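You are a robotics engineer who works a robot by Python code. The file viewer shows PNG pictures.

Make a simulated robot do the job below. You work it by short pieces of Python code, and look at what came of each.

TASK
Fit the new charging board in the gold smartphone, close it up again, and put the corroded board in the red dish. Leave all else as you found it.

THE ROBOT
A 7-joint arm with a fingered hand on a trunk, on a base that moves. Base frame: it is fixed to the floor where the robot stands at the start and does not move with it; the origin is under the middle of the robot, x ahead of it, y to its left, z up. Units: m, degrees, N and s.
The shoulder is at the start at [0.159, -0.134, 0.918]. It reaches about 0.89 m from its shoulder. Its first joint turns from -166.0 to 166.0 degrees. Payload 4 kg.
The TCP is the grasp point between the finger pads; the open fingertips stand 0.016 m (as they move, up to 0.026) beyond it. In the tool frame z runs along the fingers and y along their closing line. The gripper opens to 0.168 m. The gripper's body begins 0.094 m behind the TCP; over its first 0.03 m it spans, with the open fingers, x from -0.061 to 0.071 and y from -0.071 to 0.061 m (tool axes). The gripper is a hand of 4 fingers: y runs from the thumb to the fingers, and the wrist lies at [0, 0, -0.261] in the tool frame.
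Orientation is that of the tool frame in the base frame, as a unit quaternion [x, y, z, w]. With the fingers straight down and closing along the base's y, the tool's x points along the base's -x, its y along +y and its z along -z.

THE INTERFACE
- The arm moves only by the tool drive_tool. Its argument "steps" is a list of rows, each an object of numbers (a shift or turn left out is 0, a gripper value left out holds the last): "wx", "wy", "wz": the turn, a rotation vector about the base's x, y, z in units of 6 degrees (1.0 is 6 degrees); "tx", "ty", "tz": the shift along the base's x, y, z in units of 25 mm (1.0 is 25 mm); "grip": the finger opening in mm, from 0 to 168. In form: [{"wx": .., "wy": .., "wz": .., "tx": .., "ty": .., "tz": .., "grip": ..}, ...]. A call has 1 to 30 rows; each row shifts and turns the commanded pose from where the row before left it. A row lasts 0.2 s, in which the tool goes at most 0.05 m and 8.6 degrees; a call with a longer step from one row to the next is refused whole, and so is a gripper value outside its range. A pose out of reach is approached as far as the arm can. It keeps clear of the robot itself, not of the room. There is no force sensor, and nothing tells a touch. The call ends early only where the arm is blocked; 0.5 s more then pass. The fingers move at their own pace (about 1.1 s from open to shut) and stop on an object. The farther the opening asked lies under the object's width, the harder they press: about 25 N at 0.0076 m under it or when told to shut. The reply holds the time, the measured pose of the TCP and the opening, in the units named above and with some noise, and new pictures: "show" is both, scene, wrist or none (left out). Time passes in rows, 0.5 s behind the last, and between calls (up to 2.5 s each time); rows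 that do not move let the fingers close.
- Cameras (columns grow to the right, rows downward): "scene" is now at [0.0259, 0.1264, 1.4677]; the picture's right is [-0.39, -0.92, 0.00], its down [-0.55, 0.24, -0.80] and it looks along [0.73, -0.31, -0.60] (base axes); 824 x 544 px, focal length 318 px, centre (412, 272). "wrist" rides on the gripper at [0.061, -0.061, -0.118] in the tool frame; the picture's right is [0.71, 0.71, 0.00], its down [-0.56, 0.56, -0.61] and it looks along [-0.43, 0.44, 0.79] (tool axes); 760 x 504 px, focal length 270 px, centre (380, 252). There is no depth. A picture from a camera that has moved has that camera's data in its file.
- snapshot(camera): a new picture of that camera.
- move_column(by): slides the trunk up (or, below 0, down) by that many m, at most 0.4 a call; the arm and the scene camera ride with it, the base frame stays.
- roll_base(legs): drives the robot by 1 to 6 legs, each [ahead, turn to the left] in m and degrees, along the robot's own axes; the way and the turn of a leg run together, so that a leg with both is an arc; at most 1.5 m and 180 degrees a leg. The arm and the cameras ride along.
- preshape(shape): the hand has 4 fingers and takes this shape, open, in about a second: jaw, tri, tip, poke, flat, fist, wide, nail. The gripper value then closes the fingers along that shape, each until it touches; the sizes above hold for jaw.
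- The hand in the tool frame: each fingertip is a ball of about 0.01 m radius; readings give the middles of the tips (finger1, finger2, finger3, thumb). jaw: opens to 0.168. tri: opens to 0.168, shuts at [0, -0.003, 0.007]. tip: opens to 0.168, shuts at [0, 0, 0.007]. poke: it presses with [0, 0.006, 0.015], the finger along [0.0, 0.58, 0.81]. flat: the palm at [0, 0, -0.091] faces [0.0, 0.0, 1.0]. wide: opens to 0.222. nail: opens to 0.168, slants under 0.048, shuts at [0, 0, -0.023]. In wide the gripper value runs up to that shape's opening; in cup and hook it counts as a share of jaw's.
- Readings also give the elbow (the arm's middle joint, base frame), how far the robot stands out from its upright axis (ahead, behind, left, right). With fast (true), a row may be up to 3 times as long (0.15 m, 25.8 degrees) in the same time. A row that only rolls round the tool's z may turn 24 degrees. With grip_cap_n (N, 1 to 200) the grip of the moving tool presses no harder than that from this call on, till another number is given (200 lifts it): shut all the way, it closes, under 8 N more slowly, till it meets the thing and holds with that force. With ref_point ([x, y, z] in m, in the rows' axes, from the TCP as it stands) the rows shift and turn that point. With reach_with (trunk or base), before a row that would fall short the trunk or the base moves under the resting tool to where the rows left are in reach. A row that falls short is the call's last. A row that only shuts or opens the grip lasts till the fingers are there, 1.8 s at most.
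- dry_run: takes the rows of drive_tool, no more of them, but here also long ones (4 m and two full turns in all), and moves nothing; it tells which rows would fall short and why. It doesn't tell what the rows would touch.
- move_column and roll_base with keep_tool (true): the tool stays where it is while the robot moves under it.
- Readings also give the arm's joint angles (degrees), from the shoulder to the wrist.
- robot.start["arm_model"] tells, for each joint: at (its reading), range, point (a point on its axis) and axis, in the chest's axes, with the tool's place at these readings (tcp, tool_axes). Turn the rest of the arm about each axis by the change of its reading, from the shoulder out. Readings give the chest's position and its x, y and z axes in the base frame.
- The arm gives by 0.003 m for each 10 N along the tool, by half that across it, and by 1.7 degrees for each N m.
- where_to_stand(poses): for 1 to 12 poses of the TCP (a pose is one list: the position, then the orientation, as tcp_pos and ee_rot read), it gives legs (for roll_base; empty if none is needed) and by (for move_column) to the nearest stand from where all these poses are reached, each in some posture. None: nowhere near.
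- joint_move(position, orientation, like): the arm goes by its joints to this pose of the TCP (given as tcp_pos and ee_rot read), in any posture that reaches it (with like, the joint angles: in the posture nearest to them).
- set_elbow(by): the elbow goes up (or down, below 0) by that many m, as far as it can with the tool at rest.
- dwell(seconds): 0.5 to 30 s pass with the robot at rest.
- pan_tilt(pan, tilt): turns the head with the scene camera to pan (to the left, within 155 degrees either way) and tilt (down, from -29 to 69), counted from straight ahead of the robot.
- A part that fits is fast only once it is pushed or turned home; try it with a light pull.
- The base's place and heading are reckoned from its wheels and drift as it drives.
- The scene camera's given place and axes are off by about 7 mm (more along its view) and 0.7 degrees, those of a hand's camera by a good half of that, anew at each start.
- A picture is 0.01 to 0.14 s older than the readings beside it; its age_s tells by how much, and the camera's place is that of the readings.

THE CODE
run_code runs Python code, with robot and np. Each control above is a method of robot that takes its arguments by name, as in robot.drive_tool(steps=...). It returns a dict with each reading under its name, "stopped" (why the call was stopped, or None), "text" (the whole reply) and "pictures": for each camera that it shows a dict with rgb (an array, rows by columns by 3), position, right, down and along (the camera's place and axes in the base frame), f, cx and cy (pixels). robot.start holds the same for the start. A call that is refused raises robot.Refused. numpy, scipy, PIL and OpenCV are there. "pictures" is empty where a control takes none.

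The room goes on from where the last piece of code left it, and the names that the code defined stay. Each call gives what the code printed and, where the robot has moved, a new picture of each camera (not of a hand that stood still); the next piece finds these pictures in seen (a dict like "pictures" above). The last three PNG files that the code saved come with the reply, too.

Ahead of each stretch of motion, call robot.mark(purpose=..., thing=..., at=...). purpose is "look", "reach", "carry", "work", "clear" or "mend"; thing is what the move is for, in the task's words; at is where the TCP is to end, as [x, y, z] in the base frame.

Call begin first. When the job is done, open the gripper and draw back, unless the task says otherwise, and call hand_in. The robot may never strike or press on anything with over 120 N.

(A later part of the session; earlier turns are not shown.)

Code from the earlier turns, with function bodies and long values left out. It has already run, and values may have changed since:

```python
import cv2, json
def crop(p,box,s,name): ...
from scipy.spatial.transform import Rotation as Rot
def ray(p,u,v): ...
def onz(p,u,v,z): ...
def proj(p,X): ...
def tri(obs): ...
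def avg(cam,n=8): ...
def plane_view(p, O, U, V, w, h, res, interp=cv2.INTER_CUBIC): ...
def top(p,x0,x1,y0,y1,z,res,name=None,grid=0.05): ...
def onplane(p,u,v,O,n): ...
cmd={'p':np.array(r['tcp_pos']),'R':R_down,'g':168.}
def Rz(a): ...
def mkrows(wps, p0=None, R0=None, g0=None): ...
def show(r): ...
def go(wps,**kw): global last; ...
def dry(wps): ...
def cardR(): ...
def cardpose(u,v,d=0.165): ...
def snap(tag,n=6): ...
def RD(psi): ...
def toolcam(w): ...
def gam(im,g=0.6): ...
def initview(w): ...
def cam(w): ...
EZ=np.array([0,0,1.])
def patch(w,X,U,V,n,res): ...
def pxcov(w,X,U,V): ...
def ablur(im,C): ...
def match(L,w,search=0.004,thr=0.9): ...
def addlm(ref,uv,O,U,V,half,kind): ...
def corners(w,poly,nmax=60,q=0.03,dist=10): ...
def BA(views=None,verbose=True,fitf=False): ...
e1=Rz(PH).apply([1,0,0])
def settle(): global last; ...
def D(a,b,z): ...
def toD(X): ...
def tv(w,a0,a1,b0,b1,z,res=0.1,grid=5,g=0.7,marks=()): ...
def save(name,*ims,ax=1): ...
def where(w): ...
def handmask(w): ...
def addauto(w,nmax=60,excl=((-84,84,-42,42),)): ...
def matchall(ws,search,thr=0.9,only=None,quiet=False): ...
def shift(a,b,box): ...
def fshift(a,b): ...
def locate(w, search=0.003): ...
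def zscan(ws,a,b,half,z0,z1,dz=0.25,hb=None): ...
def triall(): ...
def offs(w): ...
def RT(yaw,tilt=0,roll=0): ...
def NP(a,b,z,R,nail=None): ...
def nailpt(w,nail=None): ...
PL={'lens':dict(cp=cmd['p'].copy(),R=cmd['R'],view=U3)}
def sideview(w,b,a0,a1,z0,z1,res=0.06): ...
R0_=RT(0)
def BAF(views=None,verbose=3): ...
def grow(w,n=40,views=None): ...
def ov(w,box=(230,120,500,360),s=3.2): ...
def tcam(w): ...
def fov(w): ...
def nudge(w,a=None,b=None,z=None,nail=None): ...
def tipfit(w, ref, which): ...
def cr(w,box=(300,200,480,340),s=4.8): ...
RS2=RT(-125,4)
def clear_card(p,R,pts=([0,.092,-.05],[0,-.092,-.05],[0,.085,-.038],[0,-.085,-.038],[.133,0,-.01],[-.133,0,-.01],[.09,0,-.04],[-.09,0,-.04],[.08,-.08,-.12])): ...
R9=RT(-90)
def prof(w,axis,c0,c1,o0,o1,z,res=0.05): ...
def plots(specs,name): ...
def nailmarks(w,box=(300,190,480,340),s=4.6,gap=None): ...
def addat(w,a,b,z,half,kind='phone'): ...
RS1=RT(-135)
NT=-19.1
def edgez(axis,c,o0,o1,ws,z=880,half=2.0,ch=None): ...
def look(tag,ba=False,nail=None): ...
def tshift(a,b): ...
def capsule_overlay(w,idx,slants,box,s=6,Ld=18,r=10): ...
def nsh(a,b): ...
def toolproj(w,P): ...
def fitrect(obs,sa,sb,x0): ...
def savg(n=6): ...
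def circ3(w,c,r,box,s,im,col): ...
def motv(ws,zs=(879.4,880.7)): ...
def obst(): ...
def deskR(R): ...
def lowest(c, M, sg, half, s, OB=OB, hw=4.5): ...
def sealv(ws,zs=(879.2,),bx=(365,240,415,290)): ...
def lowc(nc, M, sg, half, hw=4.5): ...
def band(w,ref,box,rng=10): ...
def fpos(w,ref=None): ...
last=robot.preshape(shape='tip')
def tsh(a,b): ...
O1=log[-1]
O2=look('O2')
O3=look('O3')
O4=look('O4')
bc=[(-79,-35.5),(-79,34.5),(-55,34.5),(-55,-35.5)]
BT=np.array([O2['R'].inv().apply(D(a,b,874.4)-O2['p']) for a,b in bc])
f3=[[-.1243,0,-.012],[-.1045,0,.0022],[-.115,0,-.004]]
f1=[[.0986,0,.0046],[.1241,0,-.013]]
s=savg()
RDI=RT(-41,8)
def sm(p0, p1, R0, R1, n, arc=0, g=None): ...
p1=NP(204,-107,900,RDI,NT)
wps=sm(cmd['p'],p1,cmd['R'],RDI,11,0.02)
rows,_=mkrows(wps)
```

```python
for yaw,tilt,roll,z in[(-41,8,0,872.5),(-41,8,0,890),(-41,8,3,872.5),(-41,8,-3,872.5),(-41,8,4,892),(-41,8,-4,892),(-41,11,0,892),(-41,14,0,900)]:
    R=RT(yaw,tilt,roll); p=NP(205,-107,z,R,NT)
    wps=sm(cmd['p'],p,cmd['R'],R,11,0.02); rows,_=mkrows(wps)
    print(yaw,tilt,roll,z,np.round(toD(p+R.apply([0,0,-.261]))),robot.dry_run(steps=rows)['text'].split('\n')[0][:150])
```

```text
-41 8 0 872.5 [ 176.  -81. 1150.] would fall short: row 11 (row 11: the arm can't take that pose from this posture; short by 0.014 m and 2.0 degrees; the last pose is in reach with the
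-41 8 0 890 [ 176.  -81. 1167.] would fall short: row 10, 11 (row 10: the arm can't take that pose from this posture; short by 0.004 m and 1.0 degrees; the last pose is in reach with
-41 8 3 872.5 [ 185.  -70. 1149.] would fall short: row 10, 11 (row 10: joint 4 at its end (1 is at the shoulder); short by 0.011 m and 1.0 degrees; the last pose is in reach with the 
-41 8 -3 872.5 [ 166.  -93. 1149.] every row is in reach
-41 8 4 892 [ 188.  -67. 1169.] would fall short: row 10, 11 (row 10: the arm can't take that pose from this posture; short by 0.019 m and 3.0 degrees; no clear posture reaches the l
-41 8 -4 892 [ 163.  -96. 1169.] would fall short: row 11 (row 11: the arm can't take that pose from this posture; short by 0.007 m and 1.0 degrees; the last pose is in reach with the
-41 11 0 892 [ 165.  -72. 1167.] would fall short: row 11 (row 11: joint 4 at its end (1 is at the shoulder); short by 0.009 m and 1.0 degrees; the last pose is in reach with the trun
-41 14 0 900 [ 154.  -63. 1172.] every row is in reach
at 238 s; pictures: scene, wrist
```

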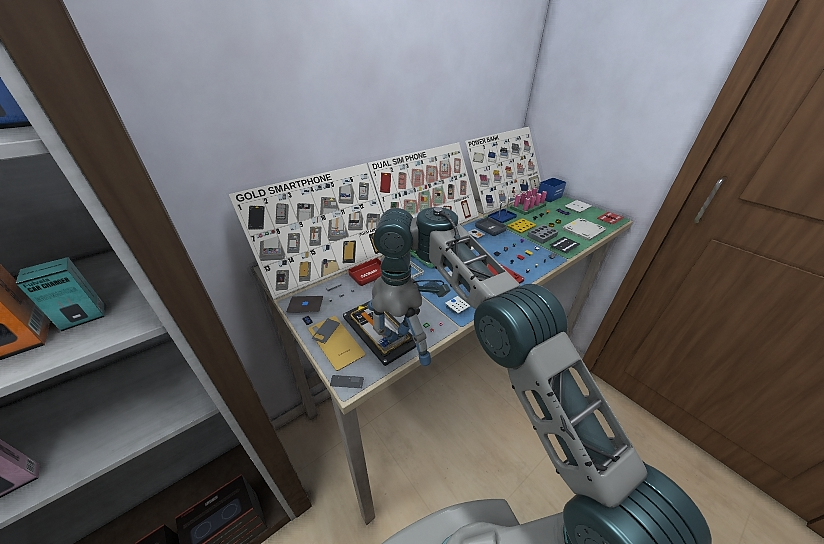

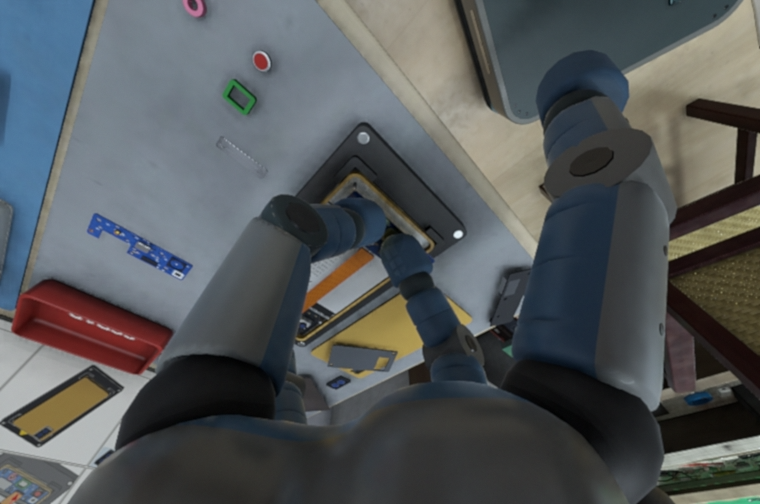

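```python
for yaw,tilt,roll in[(-41,9,-6),(-41,9,-7),(-41,10,-6)]:
    R=RT(yaw,tilt,roll); p=NP(206.3,-108,875,R,NT)
    B=np.array([toD(p+R.apply(q)) for q in BT]); print(np.round(B,1).tolist())
    print('card',[(c[0],c[1]-10) for c in clear_card(p,R,f3)][:2],'near',np.round(toD(p+R.apply(f1[0]))-[0,0,10],0), clear_card(p,R))
    ph=NP(204,-108,898,R,NT)
    wps=sm(cmd['p'],ph,cmd['R'],R,11,0.02)+[dict(p=p,n=4)]; rows,_=mkrows(wps)
    print(yaw,tilt,roll,np.round(toD(p+R.apply([0,0,-.261]))),robot.dry_run(steps=rows)['text'].split('\n')[0][:150])
```

```text
[[184.3, -124.8, 869.2], [229.2, -71.5, 876.4], [247.1, -87.1, 880.0], [202.3, -140.3, 872.8]]
card [([293, -188, 925], 4), ([281, -175, 908], 6)] near [130. -44. 864.] [([252, -36, 952], 64), ([135, -176, 933], 155), ([250, -42, 940], 60), ([141, -171, 922], 144), ([102, -21, 883], 159), ([300, -194, 924], 8), ([128, -48, 919], 154), ([262, -165, 947], 52), ([70, -114, 991], 241)]
-41 9 -6 [ 154. -102. 1150.] would fall short: row 11 (row 11: the arm can't take that pose from this posture; short by 0.016 m and 2.0 degrees; another posture of the arm reaches
[[184.5, -124.8, 868.7], [229.1, -71.5, 877.1], [247.0, -87.0, 880.7], [202.4, -140.3, 872.4]]
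card [([293, -188, 925], 4), ([281, -176, 908], 6)] near [130. -44. 864.] [([251, -37, 954], 66), ([134, -177, 932], 155), ([249, -43, 941], 61), ([141, -172, 921], 144), ([101, -22, 883], 159), ([300, -194, 924], 8), ([128, -49, 919], 155), ([262, -166, 947], 52), ([68, -116, 989], 241)]
-41 9 -7 [ 151. -105. 1150.] would fall short: row 10, 11 (row 10: the arm can't take that pose from this posture; short by 0.006 m and 1.0 degrees; the last pose is in reach with
[[184.4, -124.8, 869.1], [229.2, -71.5, 876.3], [247.0, -87.0, 880.3], [202.3, -140.4, 873.2]]
card [([292, -187, 927], 6), ([281, -175, 910], 7)] near [130. -44. 862.] [([251, -35, 952], 65), ([134, -176, 933], 156), ([249, -41, 940], 60), ([141, -171, 922], 145), ([102, -21, 880], 158), ([299, -193, 927], 10), ([128, -48, 917], 154), ([261, -164, 949], 53), ([68, -113, 989], 241)]
-41 10 -6 [ 151.  -98. 1149.] every row is in reach
at 238 s; pictures: scene, wrist
```

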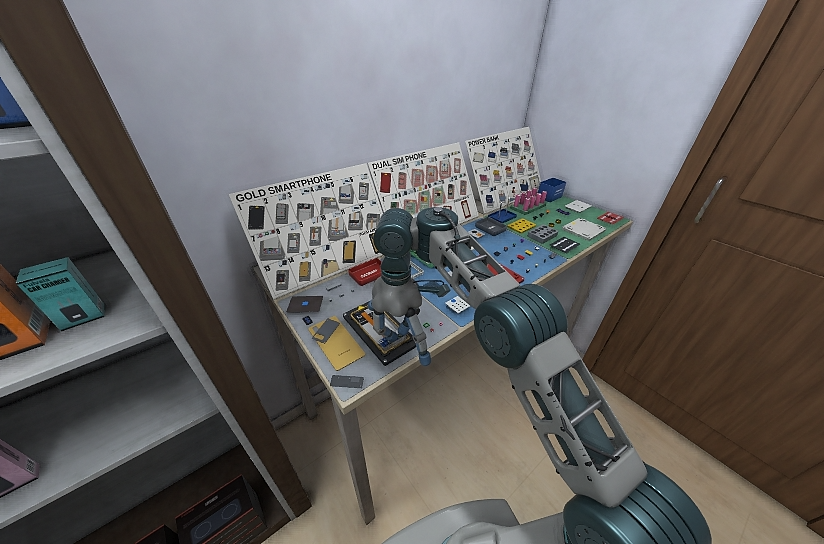

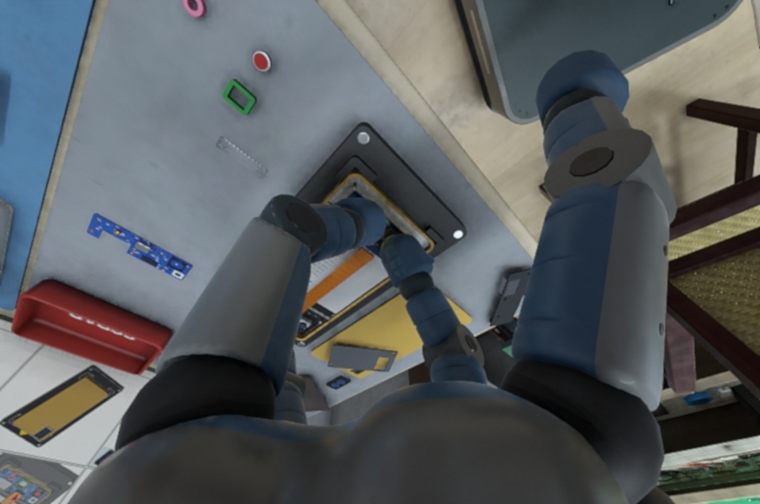

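```python
def pose(p,R): return [float(x) for x in p]+[float(x) for x in R.as_quat()]
R=RT(-41,8,0)
PS=[pose(NP(205,-107,900,R,NT),R),pose(NP(206,-107,872,R,NT),R),pose(NP(-72,-8,875,R0_,NT),R0_),pose(NP(-81,-138,862,RT(0,13)),RT(0,13)),pose(NP(-70,-17,877,RT(24,12)),RT(24,12)),pose(NP(-68.7,24.5,876,RT(0,13,-10)),RT(0,13,-10)),pose(NP(-86,136,865,RS1),RS1),pose(NP(199.5,110,869,RS2),RS2),pose(NP(199.5,110,900,RS2),RS2),pose(NP(-66,0,880,R9),R9)]
print(robot.where_to_stand(poses=PS)['text'])
print(robot.start['text'][:900])
for j in robot.start['arm_model']['joints'] if 'joints' in robot.start['arm_model'] else robot.start['arm_model'].items(): print(j)
```

```text
legs: [[0.0, 53.1], [0.375, 0.0], [0.0, -23.1]]
by: 0.0
t: 0.0
tcp_pos: [0.3871, -0.0605, 1.036]
ee_rot: [0.0, 1.0, 0.0, -0.001]
opening: 0.1679
shape: jaw
fingertips: [[0.093, -0.0004, 0.0064], [-0.0002, 0.093, 0.0071], [-0.0935, -0.0004, 0.0067], [-0.0001, -0.0932, 0.0074]]
joint angles: [53.5, -59.3, -14.6, 104.7, -41.6, 89.9, -42.7]
elbow: [0.1269, -0.1351, 1.2581]
trunk travel left (down, up): [-0.481, 0.109]
robot x, y, heading: [0.0012, -0.0034, -0.2]
stands out: [0.494, 0.255, 0.267, 0.267]
chest position: [0.0007, 0.0003, 0.9975]
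chest axes: [[1.0, 0.0, 0.0], [0.0, 1.0, 0.0], [0.0, 0.0, 1.0]]
head pan, tilt: [-23.1, 37.1]
('at', [53.53, -59.27, -14.58, 104.66, -41.57, 89.93, -42.7])
('range', [[-164.0, 164.0], [-135.0, 135.0], [-84.0, 118.0], [2.0, 147.0], [-84.0, 84.0], [-115.0, 115.0], [-172.0, 172.0]])
('point', [[0.06, 0.0, -0.1597], [0.1587, -0.1335, -0.0797], [0.1587, -0.1335, 0.0001], [0.1276, -0.1366, 0.2629], [0.3381, -0.1155, 0.2986], [0.3889, -0.0604, 0.2985], [0.3889, -0.0604, 0.2285]])
('axis', [[0.0, 0.0, -1.0], [0.0, 0.0, -1.0], [-0.0999, 0.995, 0.0], [-0.0999, 0.995, 0.0], [-0.0013, -0.0001, -1.0], [-0.7349, 0.6782, 0.0009], [-0.0005, 0.0007, -1.0]])
('slides', [False, False, False, False, False, False, False])
('tcp', [0.3888, -0.0602, 0.0378])
('tool_axes', [[-1.0, 0.0, 0.0005], [0.0, 1.0, 0.0007], [-0.0005, 0.0007, -1.0]])
at 238 s; pictures: scene, wrist
```

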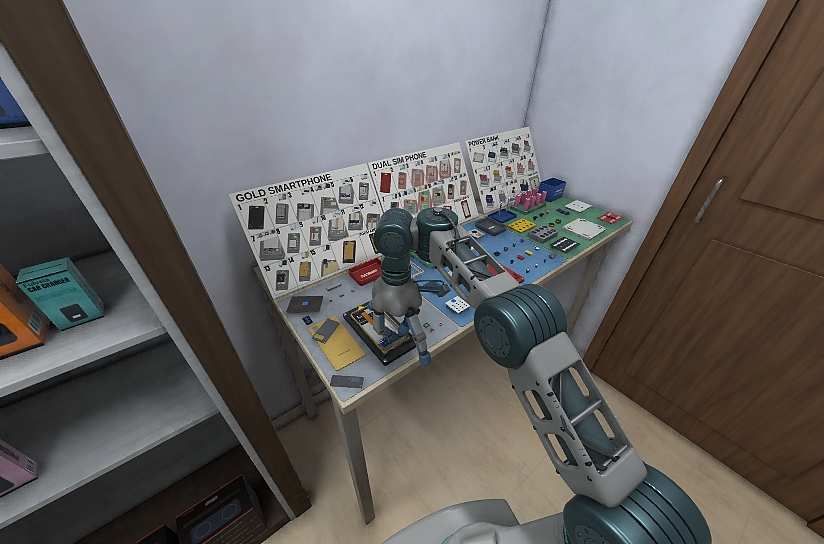

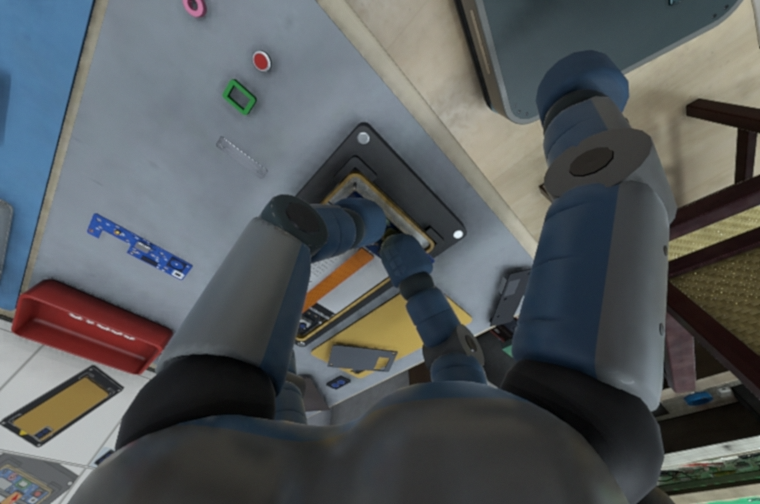

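```python
for yaw,tilt,roll in[(-41,8,0),(-41,9,-3),(-41,9,-5),(-41,10,-4),(-41,10,-6)]:
  for n in (14,18):
    R=RT(yaw,tilt,roll); p=NP(206.3,-108,875,R,NT)
    ph=NP(204,-108,896,R,NT)
    wps=sm(cmd['p'],ph,cmd['R'],R,n,0.02)+[dict(p=p,n=4)]; rows,_=mkrows(wps)
    print(yaw,tilt,roll,n,robot.dry_run(steps=rows)['text'].split('\n')[0][:150])
```

```text
-41 8 0 14 would fall short: row 13, 14 (row 13: the arm can't take that pose from this posture; short by 0.009 m and 1.0 degrees; the last pose is in reach with
-41 8 0 18 would fall short: row 17, 18 (row 17: the arm can't take that pose from this posture; short by 0.013 m and 2.0 degrees; the last pose is in reach with
-41 9 -3 14 every row is in reach
-41 9 -3 18 every row is in reach
-41 9 -5 14 would fall short: row 14 (row 14: the arm can't take that pose from this posture; short by 0.012 m and 1.0 degrees; another posture of the arm reaches
-41 9 -5 18 would fall short: row 18 (row 18: the arm can't take that pose from this posture; short by 0.009 m and 1.0 degrees; another posture of the arm reaches
-41 10 -4 14 every row is in reach
-41 10 -4 18 every row is in reach
-41 10 -6 14 every row is in reach
-41 10 -6 18 every row is in reach
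at 238 s; pictures: scene, wrist
```

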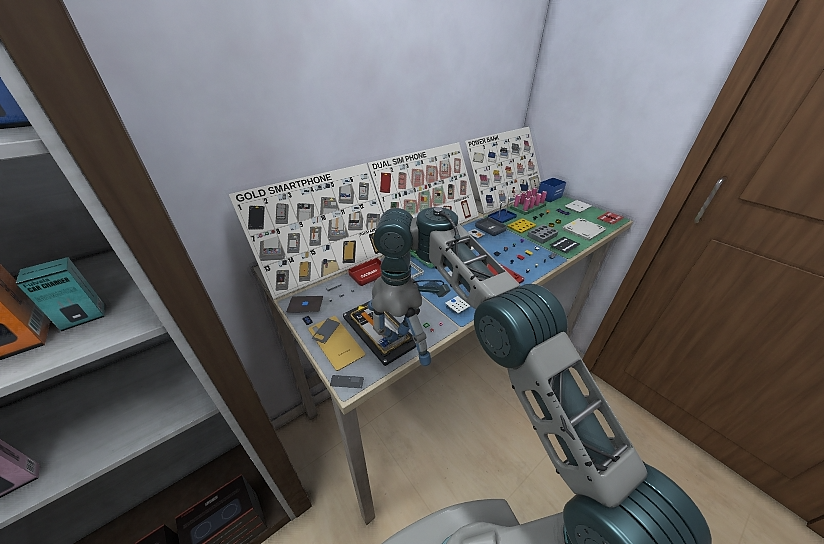

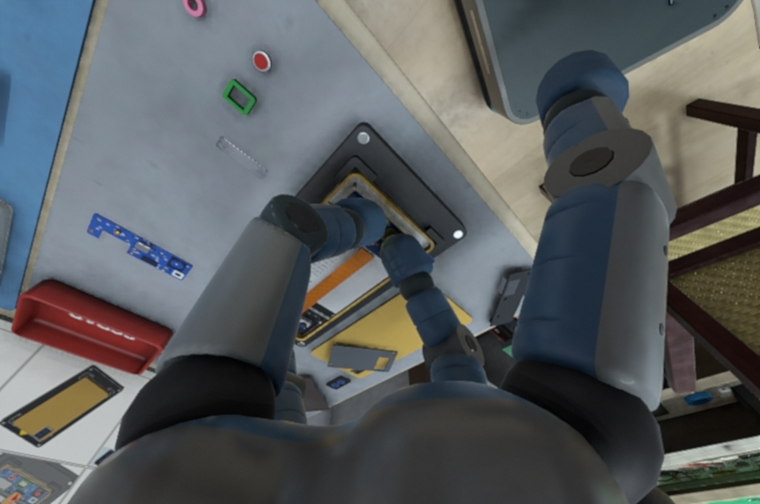

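```python
RDI=RT(-41,10,-4); ph=NP(204,-108,897,RDI,NT)
robot.mark(purpose='carry',thing='corroded board',at=[float(x) for x in NP(206,-108,876,RDI,NT)])
go(sm(cmd['p'],ph,cmd['R'],RDI,14,0.02))
O5=look('O5')
def polyv(w,polys,box=(0,0,760,504),s=1.6,g=0.7):
    im=np.array(crop(gam(w['rgb'],g),box,s,'/tmp/t.png')).copy(); c=cam(w) if 'R' in w else w
    for P,col in polys:
        uv=((proj(c,P)-np.array(box[:2])+0.5)*s*16).astype(np.int32); cv2.polylines(im,[uv],True,col,1,cv2.LINE_AA,4)
    return im
def rect(a0,a1,b0,b1,z): return [D(a0,b0,z),D(a0,b1,z),D(a1,b1,z),D(a1,b0,z)]
save('/tmp/a.png',polyv(O5,[(rect(178,252.5,-50,-158,883),(0,255,0)),(rect(181,250,-54,-153,863),(255,255,0)),([O5['p']+O5['R'].apply(q) for q in BT],(0,255,255))],(200,110,540,400),3.2))
```

```text
t 241.2 stopped None tcp [0.7915, -0.0708, 0.9113] err mm [ 2.2  1.4 -4.5] rot err [ 0.21 -0.08 -0.02] open 0.0026 tips [-0.0003, 0.0114, 0.0073] [0.0001, -0.0122, 0.0066] q [18.3, -14.7, 63.9, 15.5, -12.2, 89.7, -55.4]
O5 n 38 59 sd [0.11 0.08 0.14] nail [ 207.03 -108.21  893.15] p-cmd [ 2.94  0.49 -3.86] R-cmd [ 0.28 -0.14 -0.11]
at 241 s; pictures: scene, wrist, t.png, a.png
```

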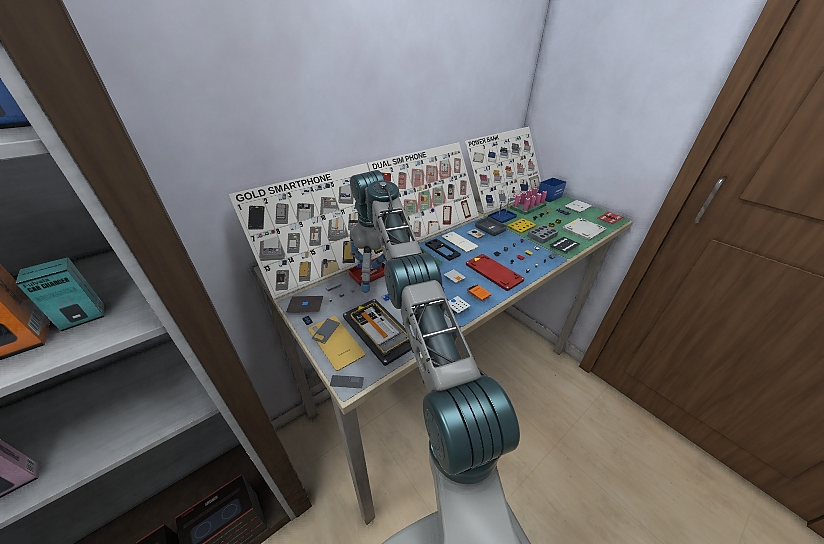

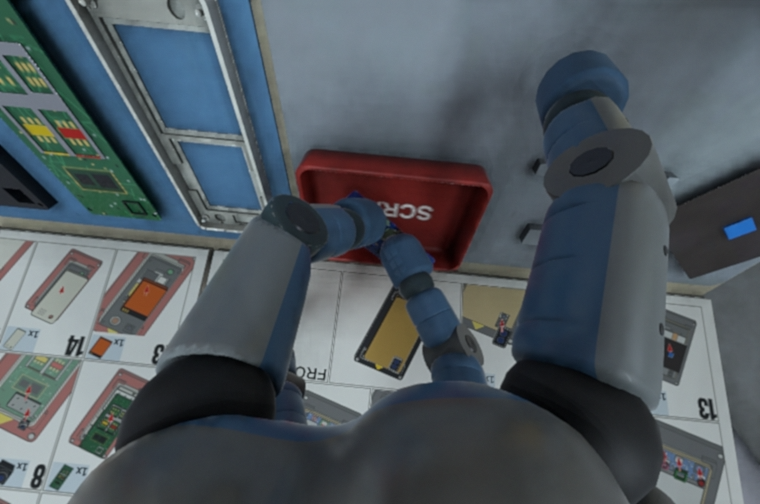

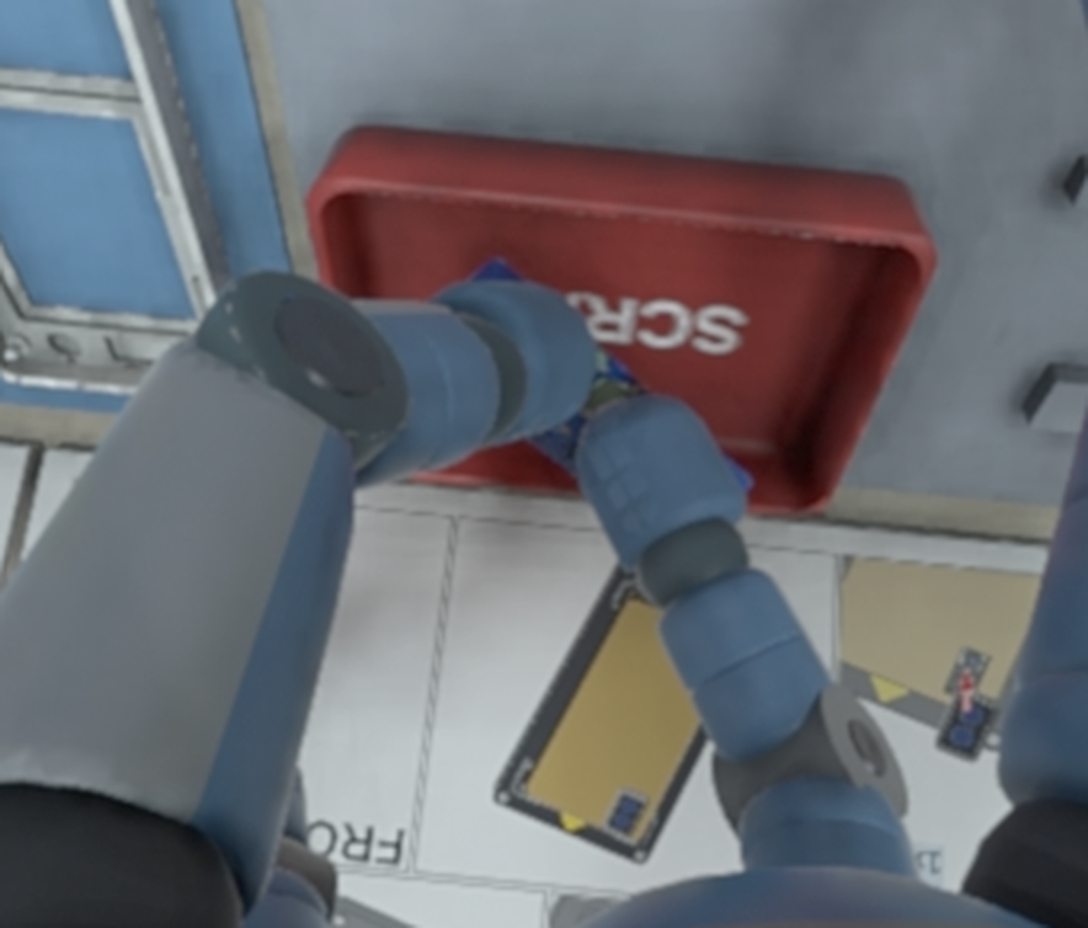

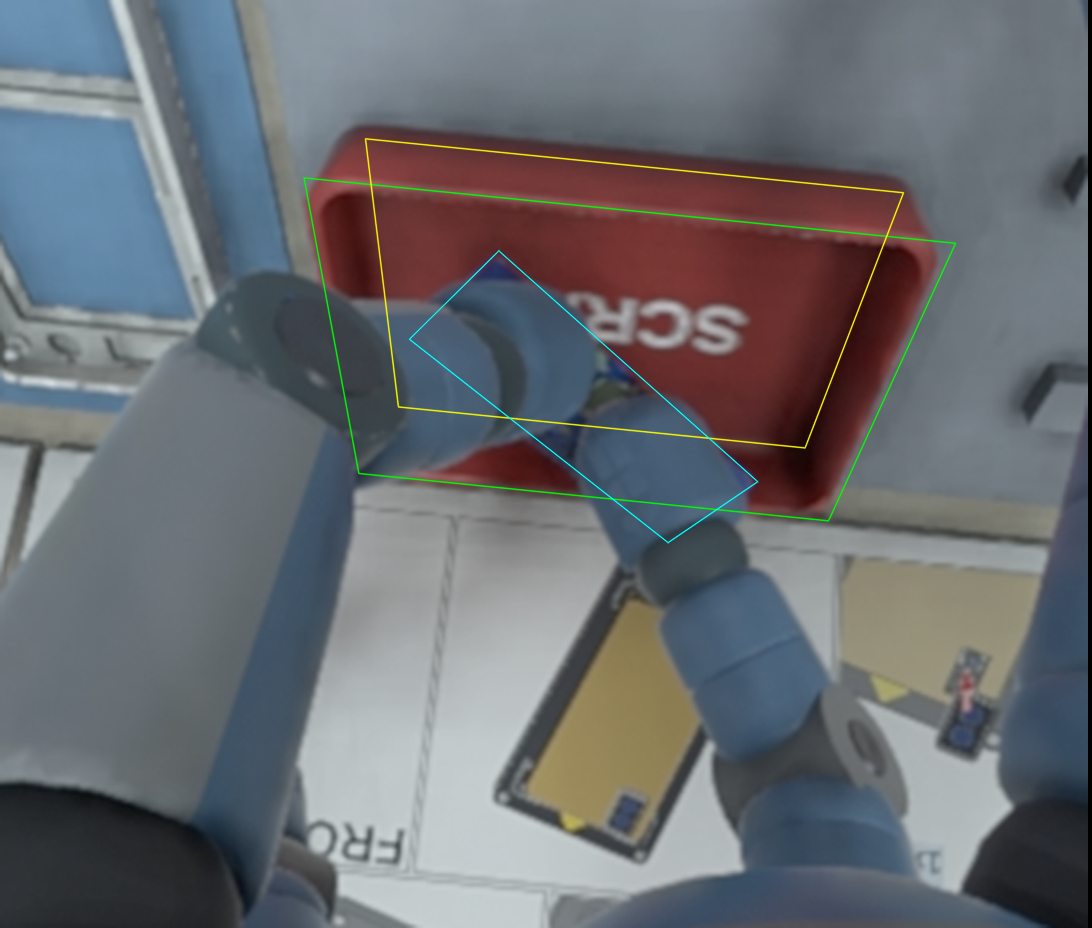

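```python
p=nudge(O5,206.2,-108,874.3,NT)
go([dict(p=p,n=4)])
O6=look('O6')
print(np.round([toD(O6['p']+O6['R'].apply(q)) for q in BT],1), np.round(toD(O6['p']+O6['R'].apply(f1[0]))-[0,0,10],1), clear_card(O6['p'],O6['R'],f3))
save('/tmp/a.png',polyv(O6,[(rect(178,252.5,-50,-158,883),(0,255,0)),(rect(181,250,-54,-153,863),(255,255,0)),([O6['p']+O6['R'].apply(q) for q in BT],(0,255,255))],(200,110,540,400),3.2))
```

```text
t 242.4 stopped None tcp [0.7912, -0.07, 0.8926] err mm [ 2.7  2.2 -4.3] rot err [ 0.14 -0.31  0.08] open 0.0026 tips [-0.0003, 0.0114, 0.0073] [0.0001, -0.0122, 0.0066] q [22.8, -20.2, 69.1, 9.2, -16.3, 90.7, -50.4]
O6 n 50 65 sd [0.12 0.09 0.13] nail [ 207.13 -106.48  875.09] p-cmd [ 3.4   2.25 -3.08] R-cmd [ 0.1  -0.27  0.05]
[[ 185.1 -123.3  870. ]
 [ 230.2  -70.1  875. ]
 [ 248.1  -85.6  879.1]
 [ 202.9 -138.9  874.1]] [131.2 -42.  861.9] [([294, -185, 928], 15), ([282, -173, 910], 17), ([288, -179, 918], 15)]
at 242 s; pictures: scene, wrist, t.png, a.png
```

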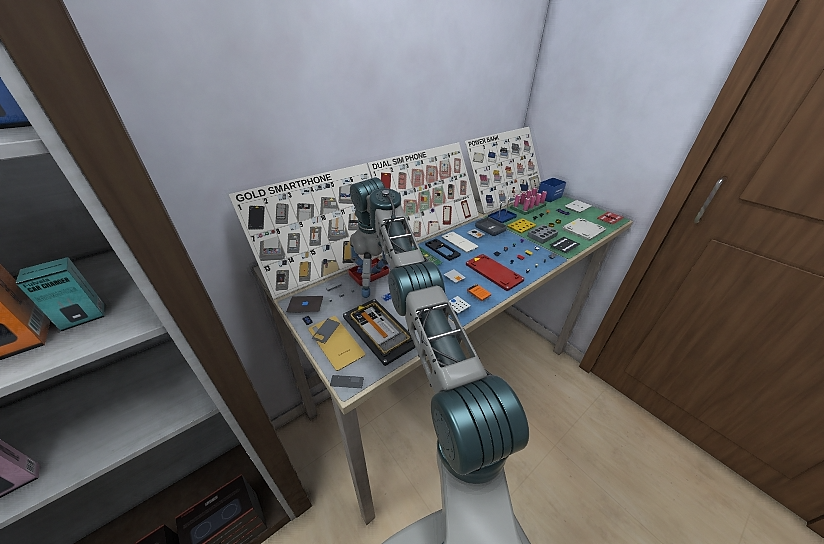

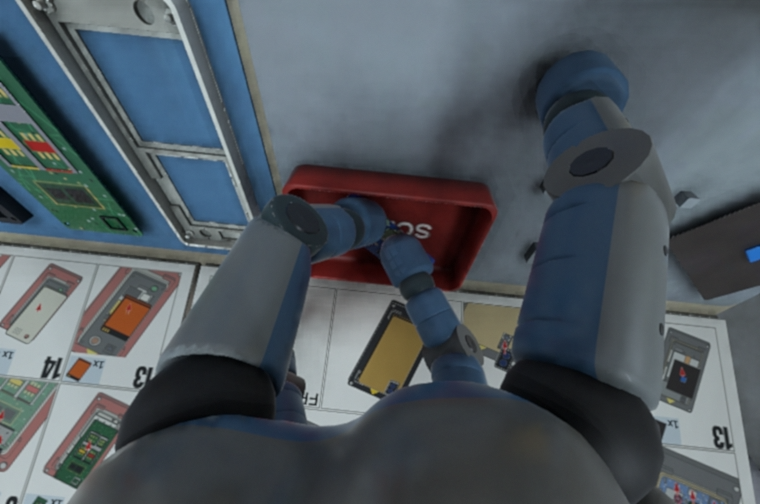

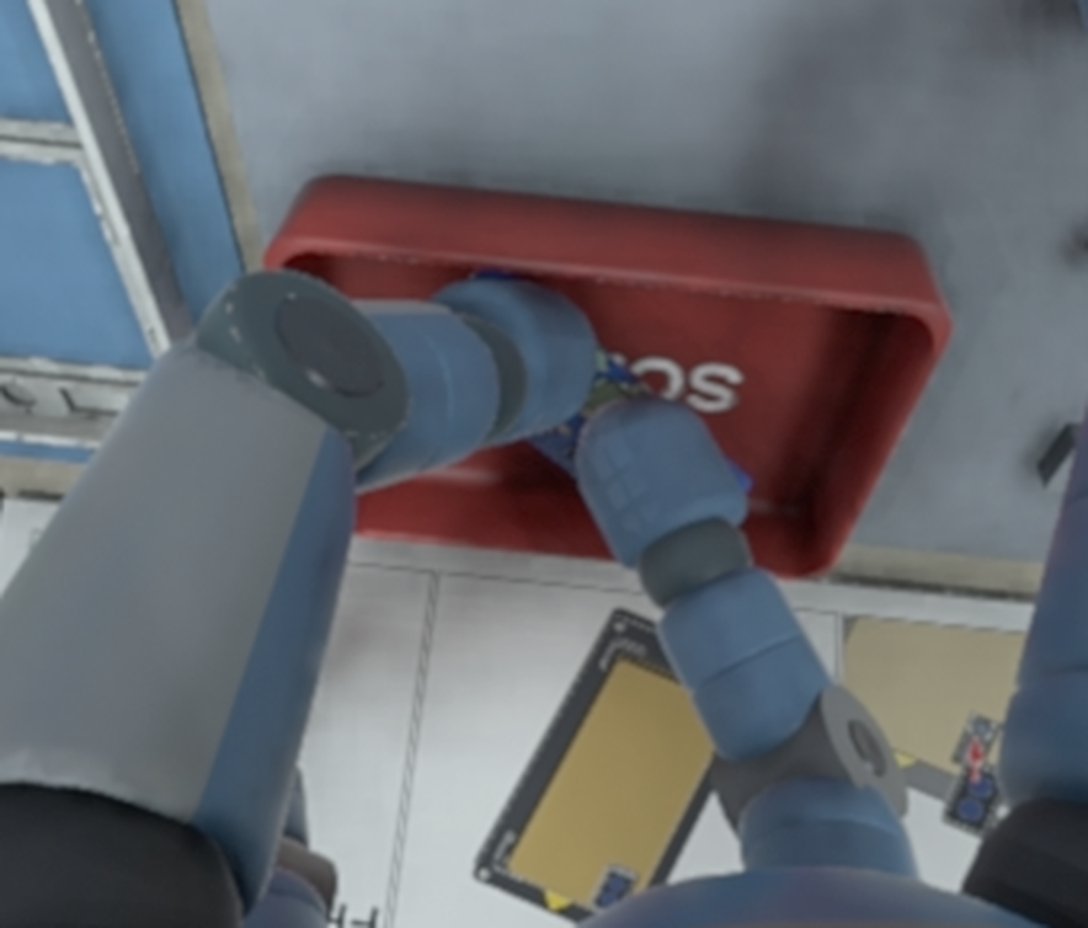

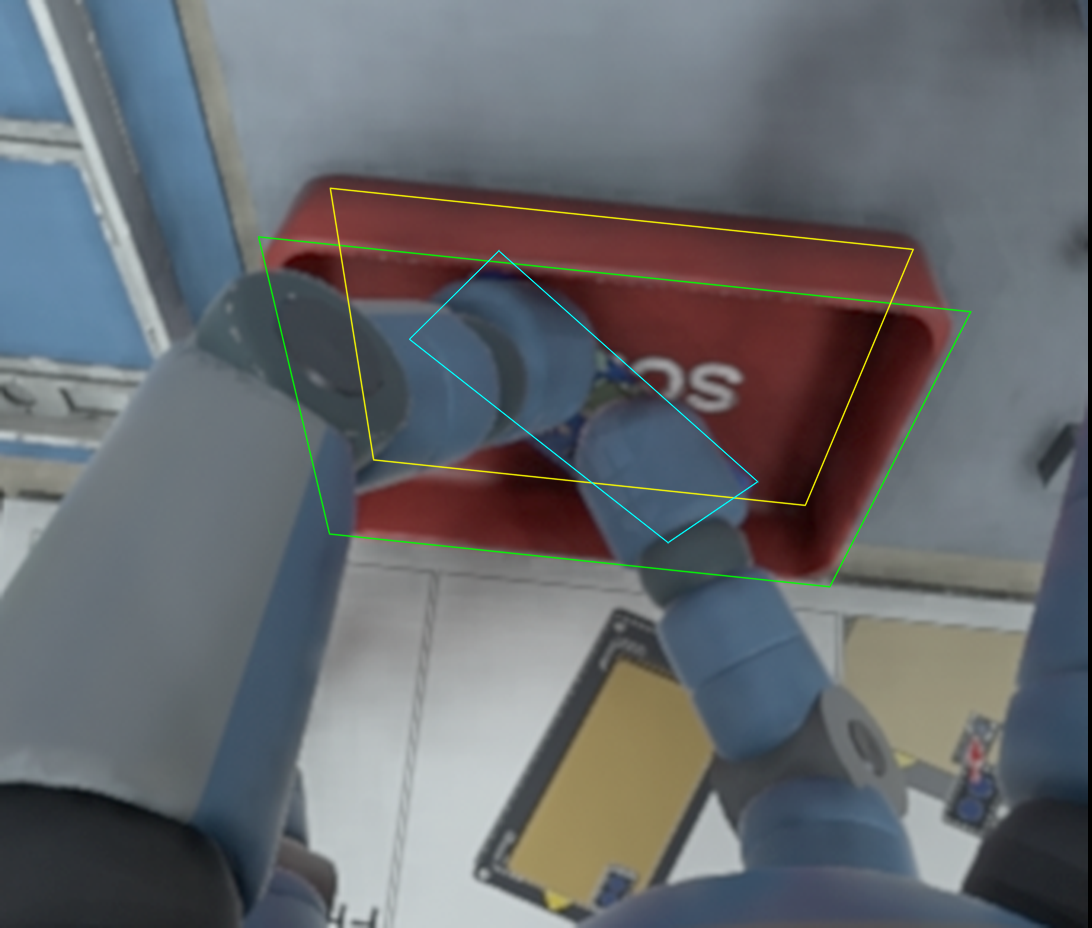

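```python
robot.mark(purpose='clear',thing='corroded board',at=[float(x) for x in cmd['p']+EZ*0.027])
p0=cmd['p'].copy()
go([dict(p=p0+EZ*0.0003,g=11.5,n=1),dict(p=p0+EZ*0.001,n=2),dict(p=p0+EZ*0.027-e1*0.003,n=3)])
w=robot.snapshot(camera='wrist')['pictures']['wrist']
save('/tmp/a.png',cr(w,(260,130,520,330),4))
```

```text
t 244.5 stopped None tcp [0.7871, -0.0725, 0.9216] err mm [ 1.5  0.5 -2.3] rot err [ 0.14 -0.31  0.08] open 0.0119 tips [-0.0003, 0.0149, 0.0072] [0.0002, -0.0146, 0.0055] q [15.5, -11.3, 59.8, 19.9, -11.5, 89.3, -56.9]
at 244 s; pictures: scene, wrist, t.png, a.png
```

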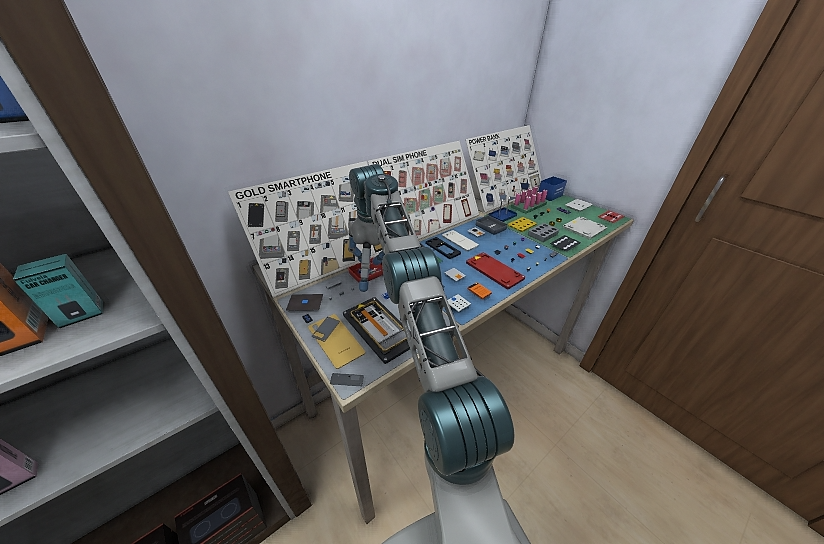

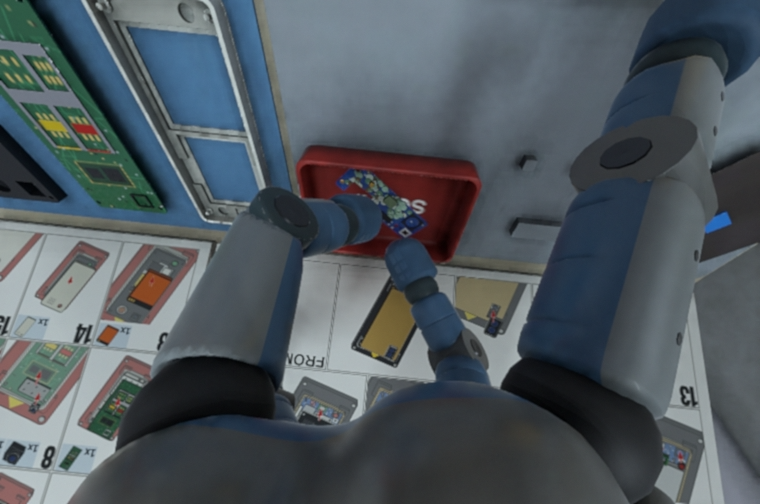

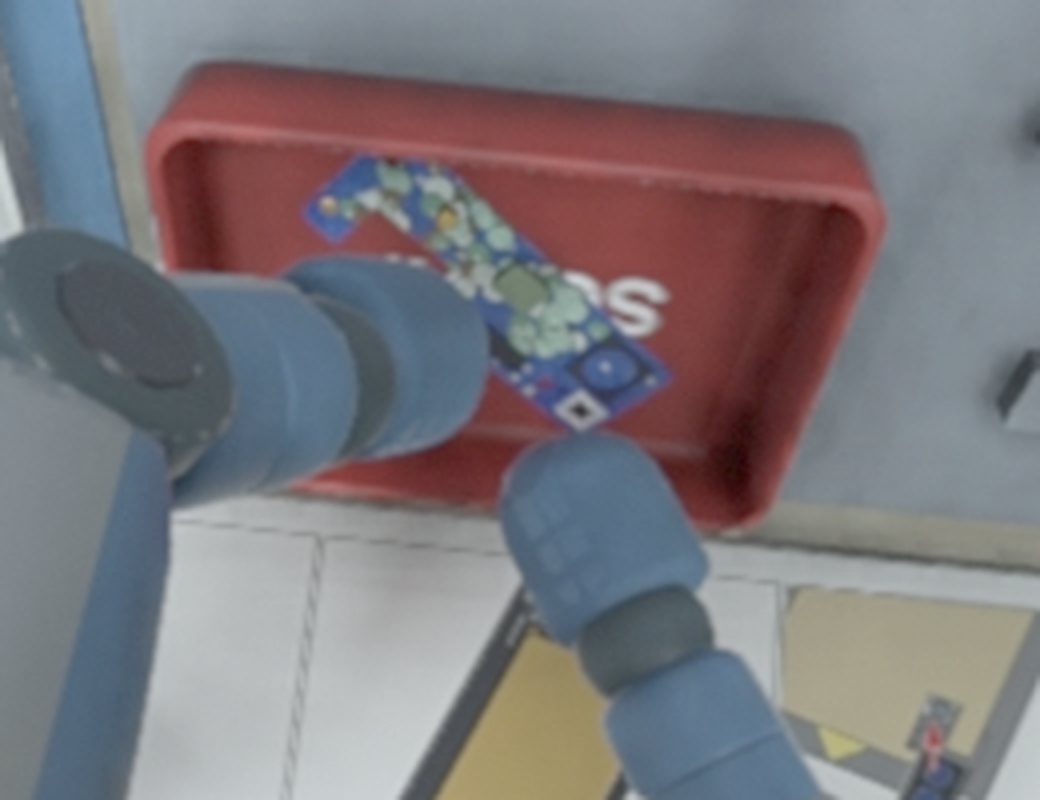

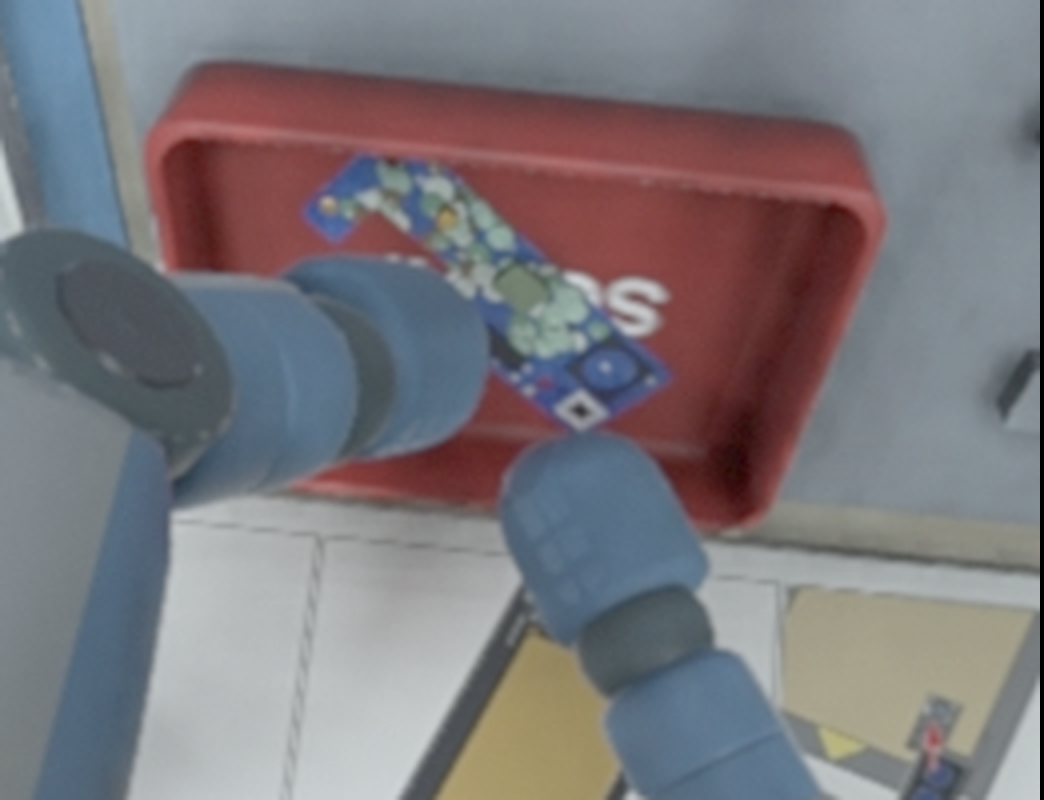

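```python
ph=NP(86,-118.5,897,R0_,NT)
robot.mark(purpose='reach',thing='new charging board',at=[float(x) for x in NP(85,-117.4,862.4,R0_,NT)])
go(sm(cmd['p'],ph,cmd['R'],R0_,8,0.004))
N0=look('N0',ba=True)
save('/tmp/a.png',tv(N0,70,112,-152,-66,862.4,0.07,5))
save('/tmp/b.png',cr(N0,(300,150,460,270),7))
```

```text
t 246.5 stopped None tcp [0.6843, -0.1102, 0.9132] err mm [ 2.8  2.6 -2.9] rot err [ 0.14 -0.21  0.13] open 0.0119 tips [-0.0003, 0.0149, 0.0072] [0.0002, -0.0146, 0.0055] q [38.7, -32.0, 49.8, 40.2, -41.9, 89.6, -69.7]
N0 n 31 68 sd [0.08 0.11 0.18] nail [  89.33 -118.3   895.01] p-cmd [ 3.08  0.98 -1.99] R-cmd [ 0.2  -0.29  0.03]
at 246 s; pictures: scene, wrist, a.png, t.png, b.png
```

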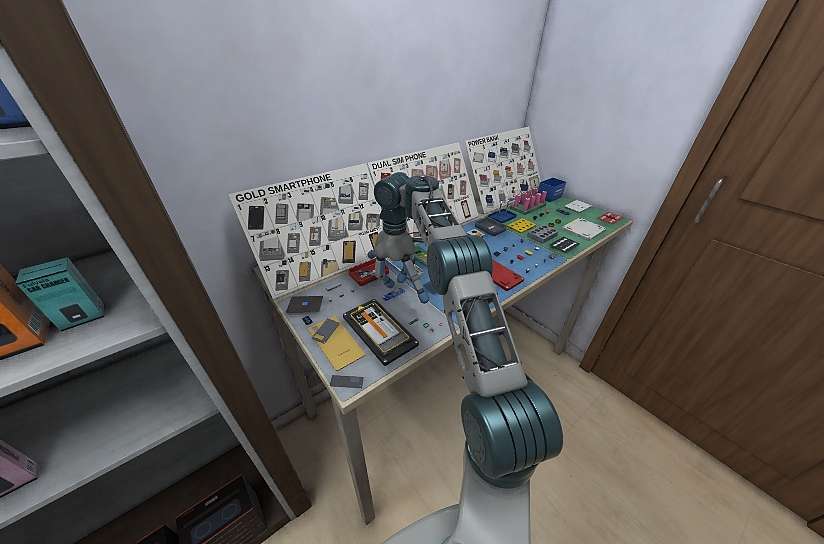

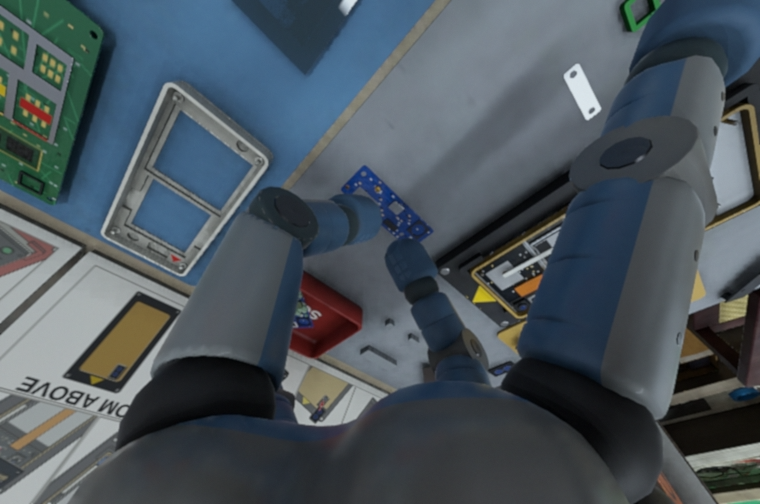

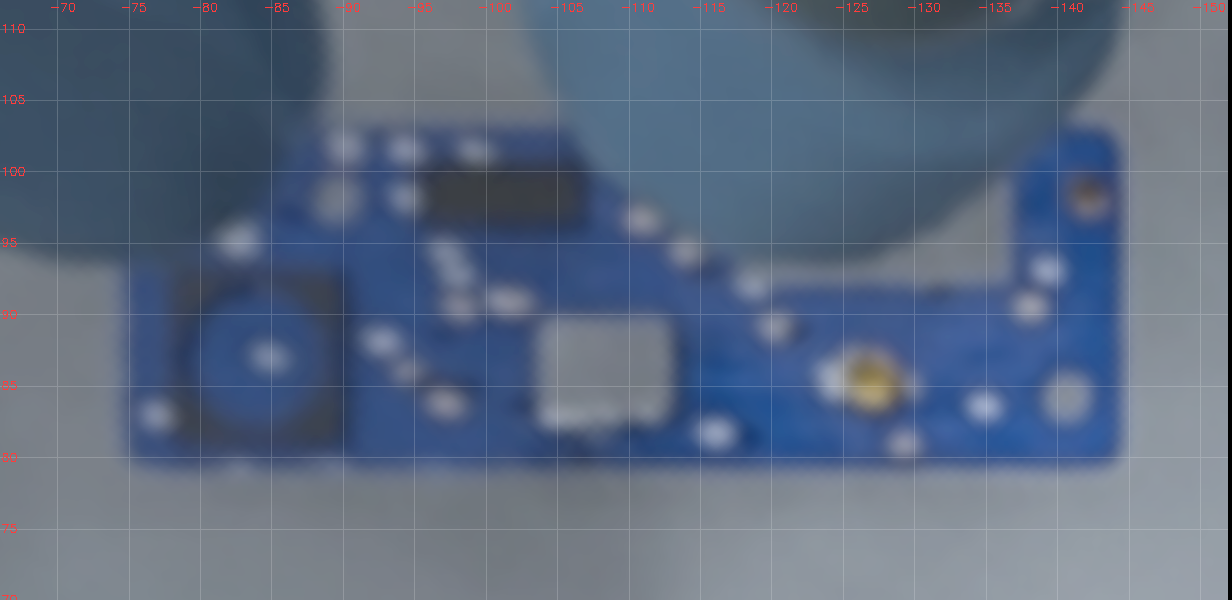

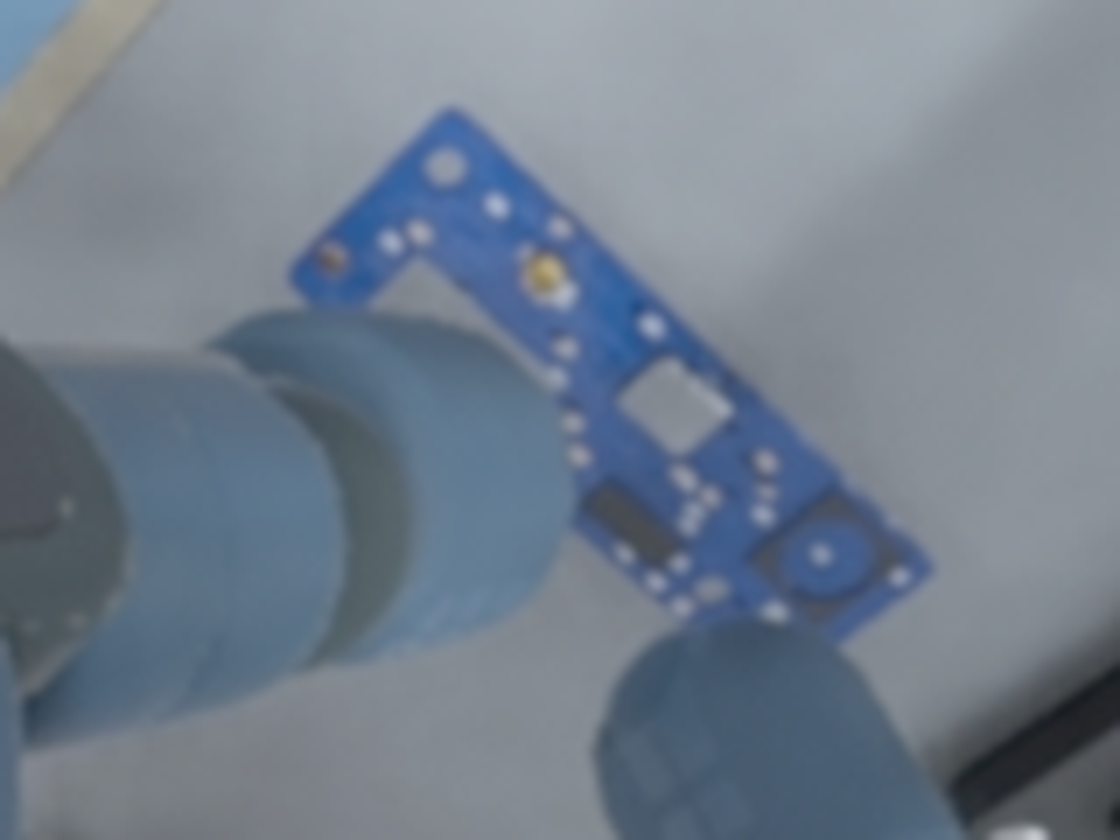

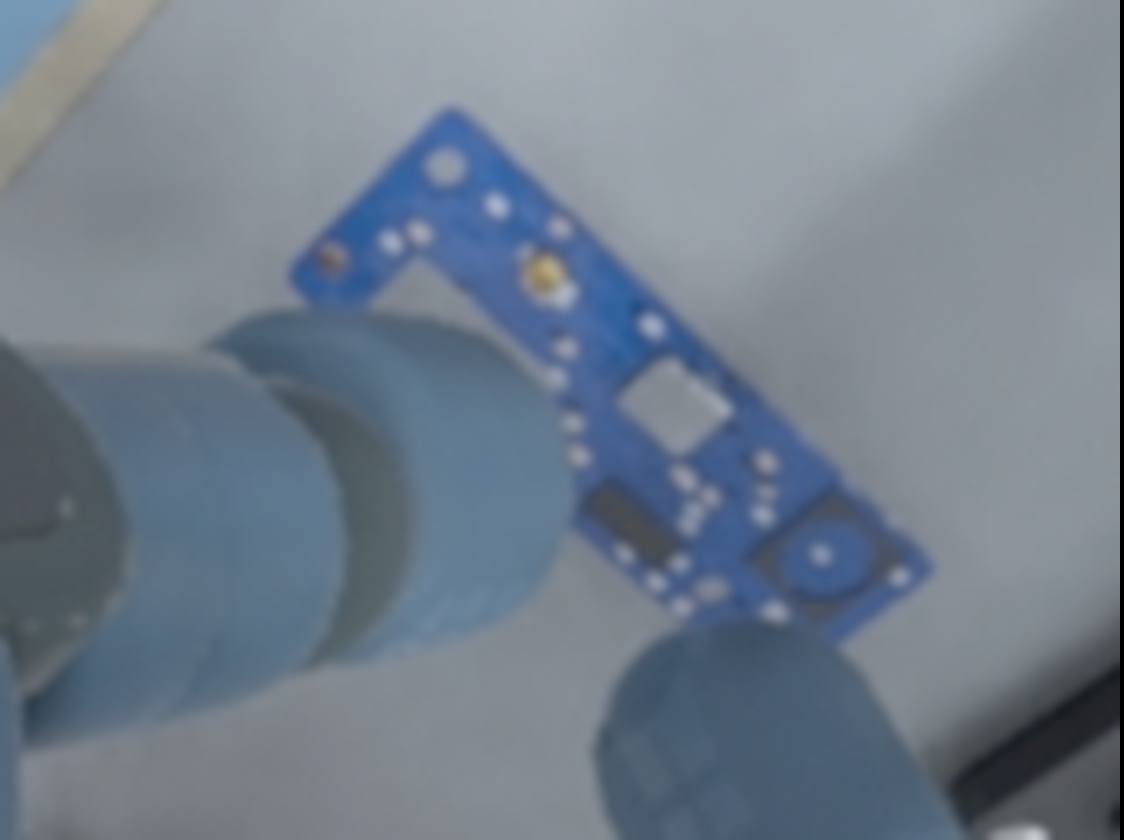

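```python
TB=np.array([157.7,-108.9,-13.0])
go([dict(p=nudge(N0,85.8,-117.0,865.6,NT),n=4)])
N1=look('N1')
NB=[(79.1,-144.5),(79.1,-74.5),(103.1,-74.5),(103.1,-144.5)]
save('/tmp/a.png',polyv(N1,[([D(a,b,862.4) for a,b in NB],(0,255,255)),(rect(81.9,88.8,-113.9,-104.9,865.4),(0,255,0))],(320,170,470,300),7))
```

```text
t 247.6 stopped None tcp [0.6811, -0.1106, 0.8837] err mm [ 3.4  1.8 -3. ] rot err [ 0.03 -0.23 -0.1 ] open 0.0119 tips [-0.0003, 0.0149, 0.0072] [0.0002, -0.0146, 0.0055] q [46.5, -41.3, 57.2, 32.9, -46.3, 89.7, -63.6]
N1 n 21 23 sd [0.15 0.1  0.12] nail [  86.86 -116.59  865.14] p-cmd [ 4.03  1.67 -2.45] R-cmd [ 0.13 -0.17 -0.09]
at 248 s; pictures: scene, wrist, t.png, a.png
```

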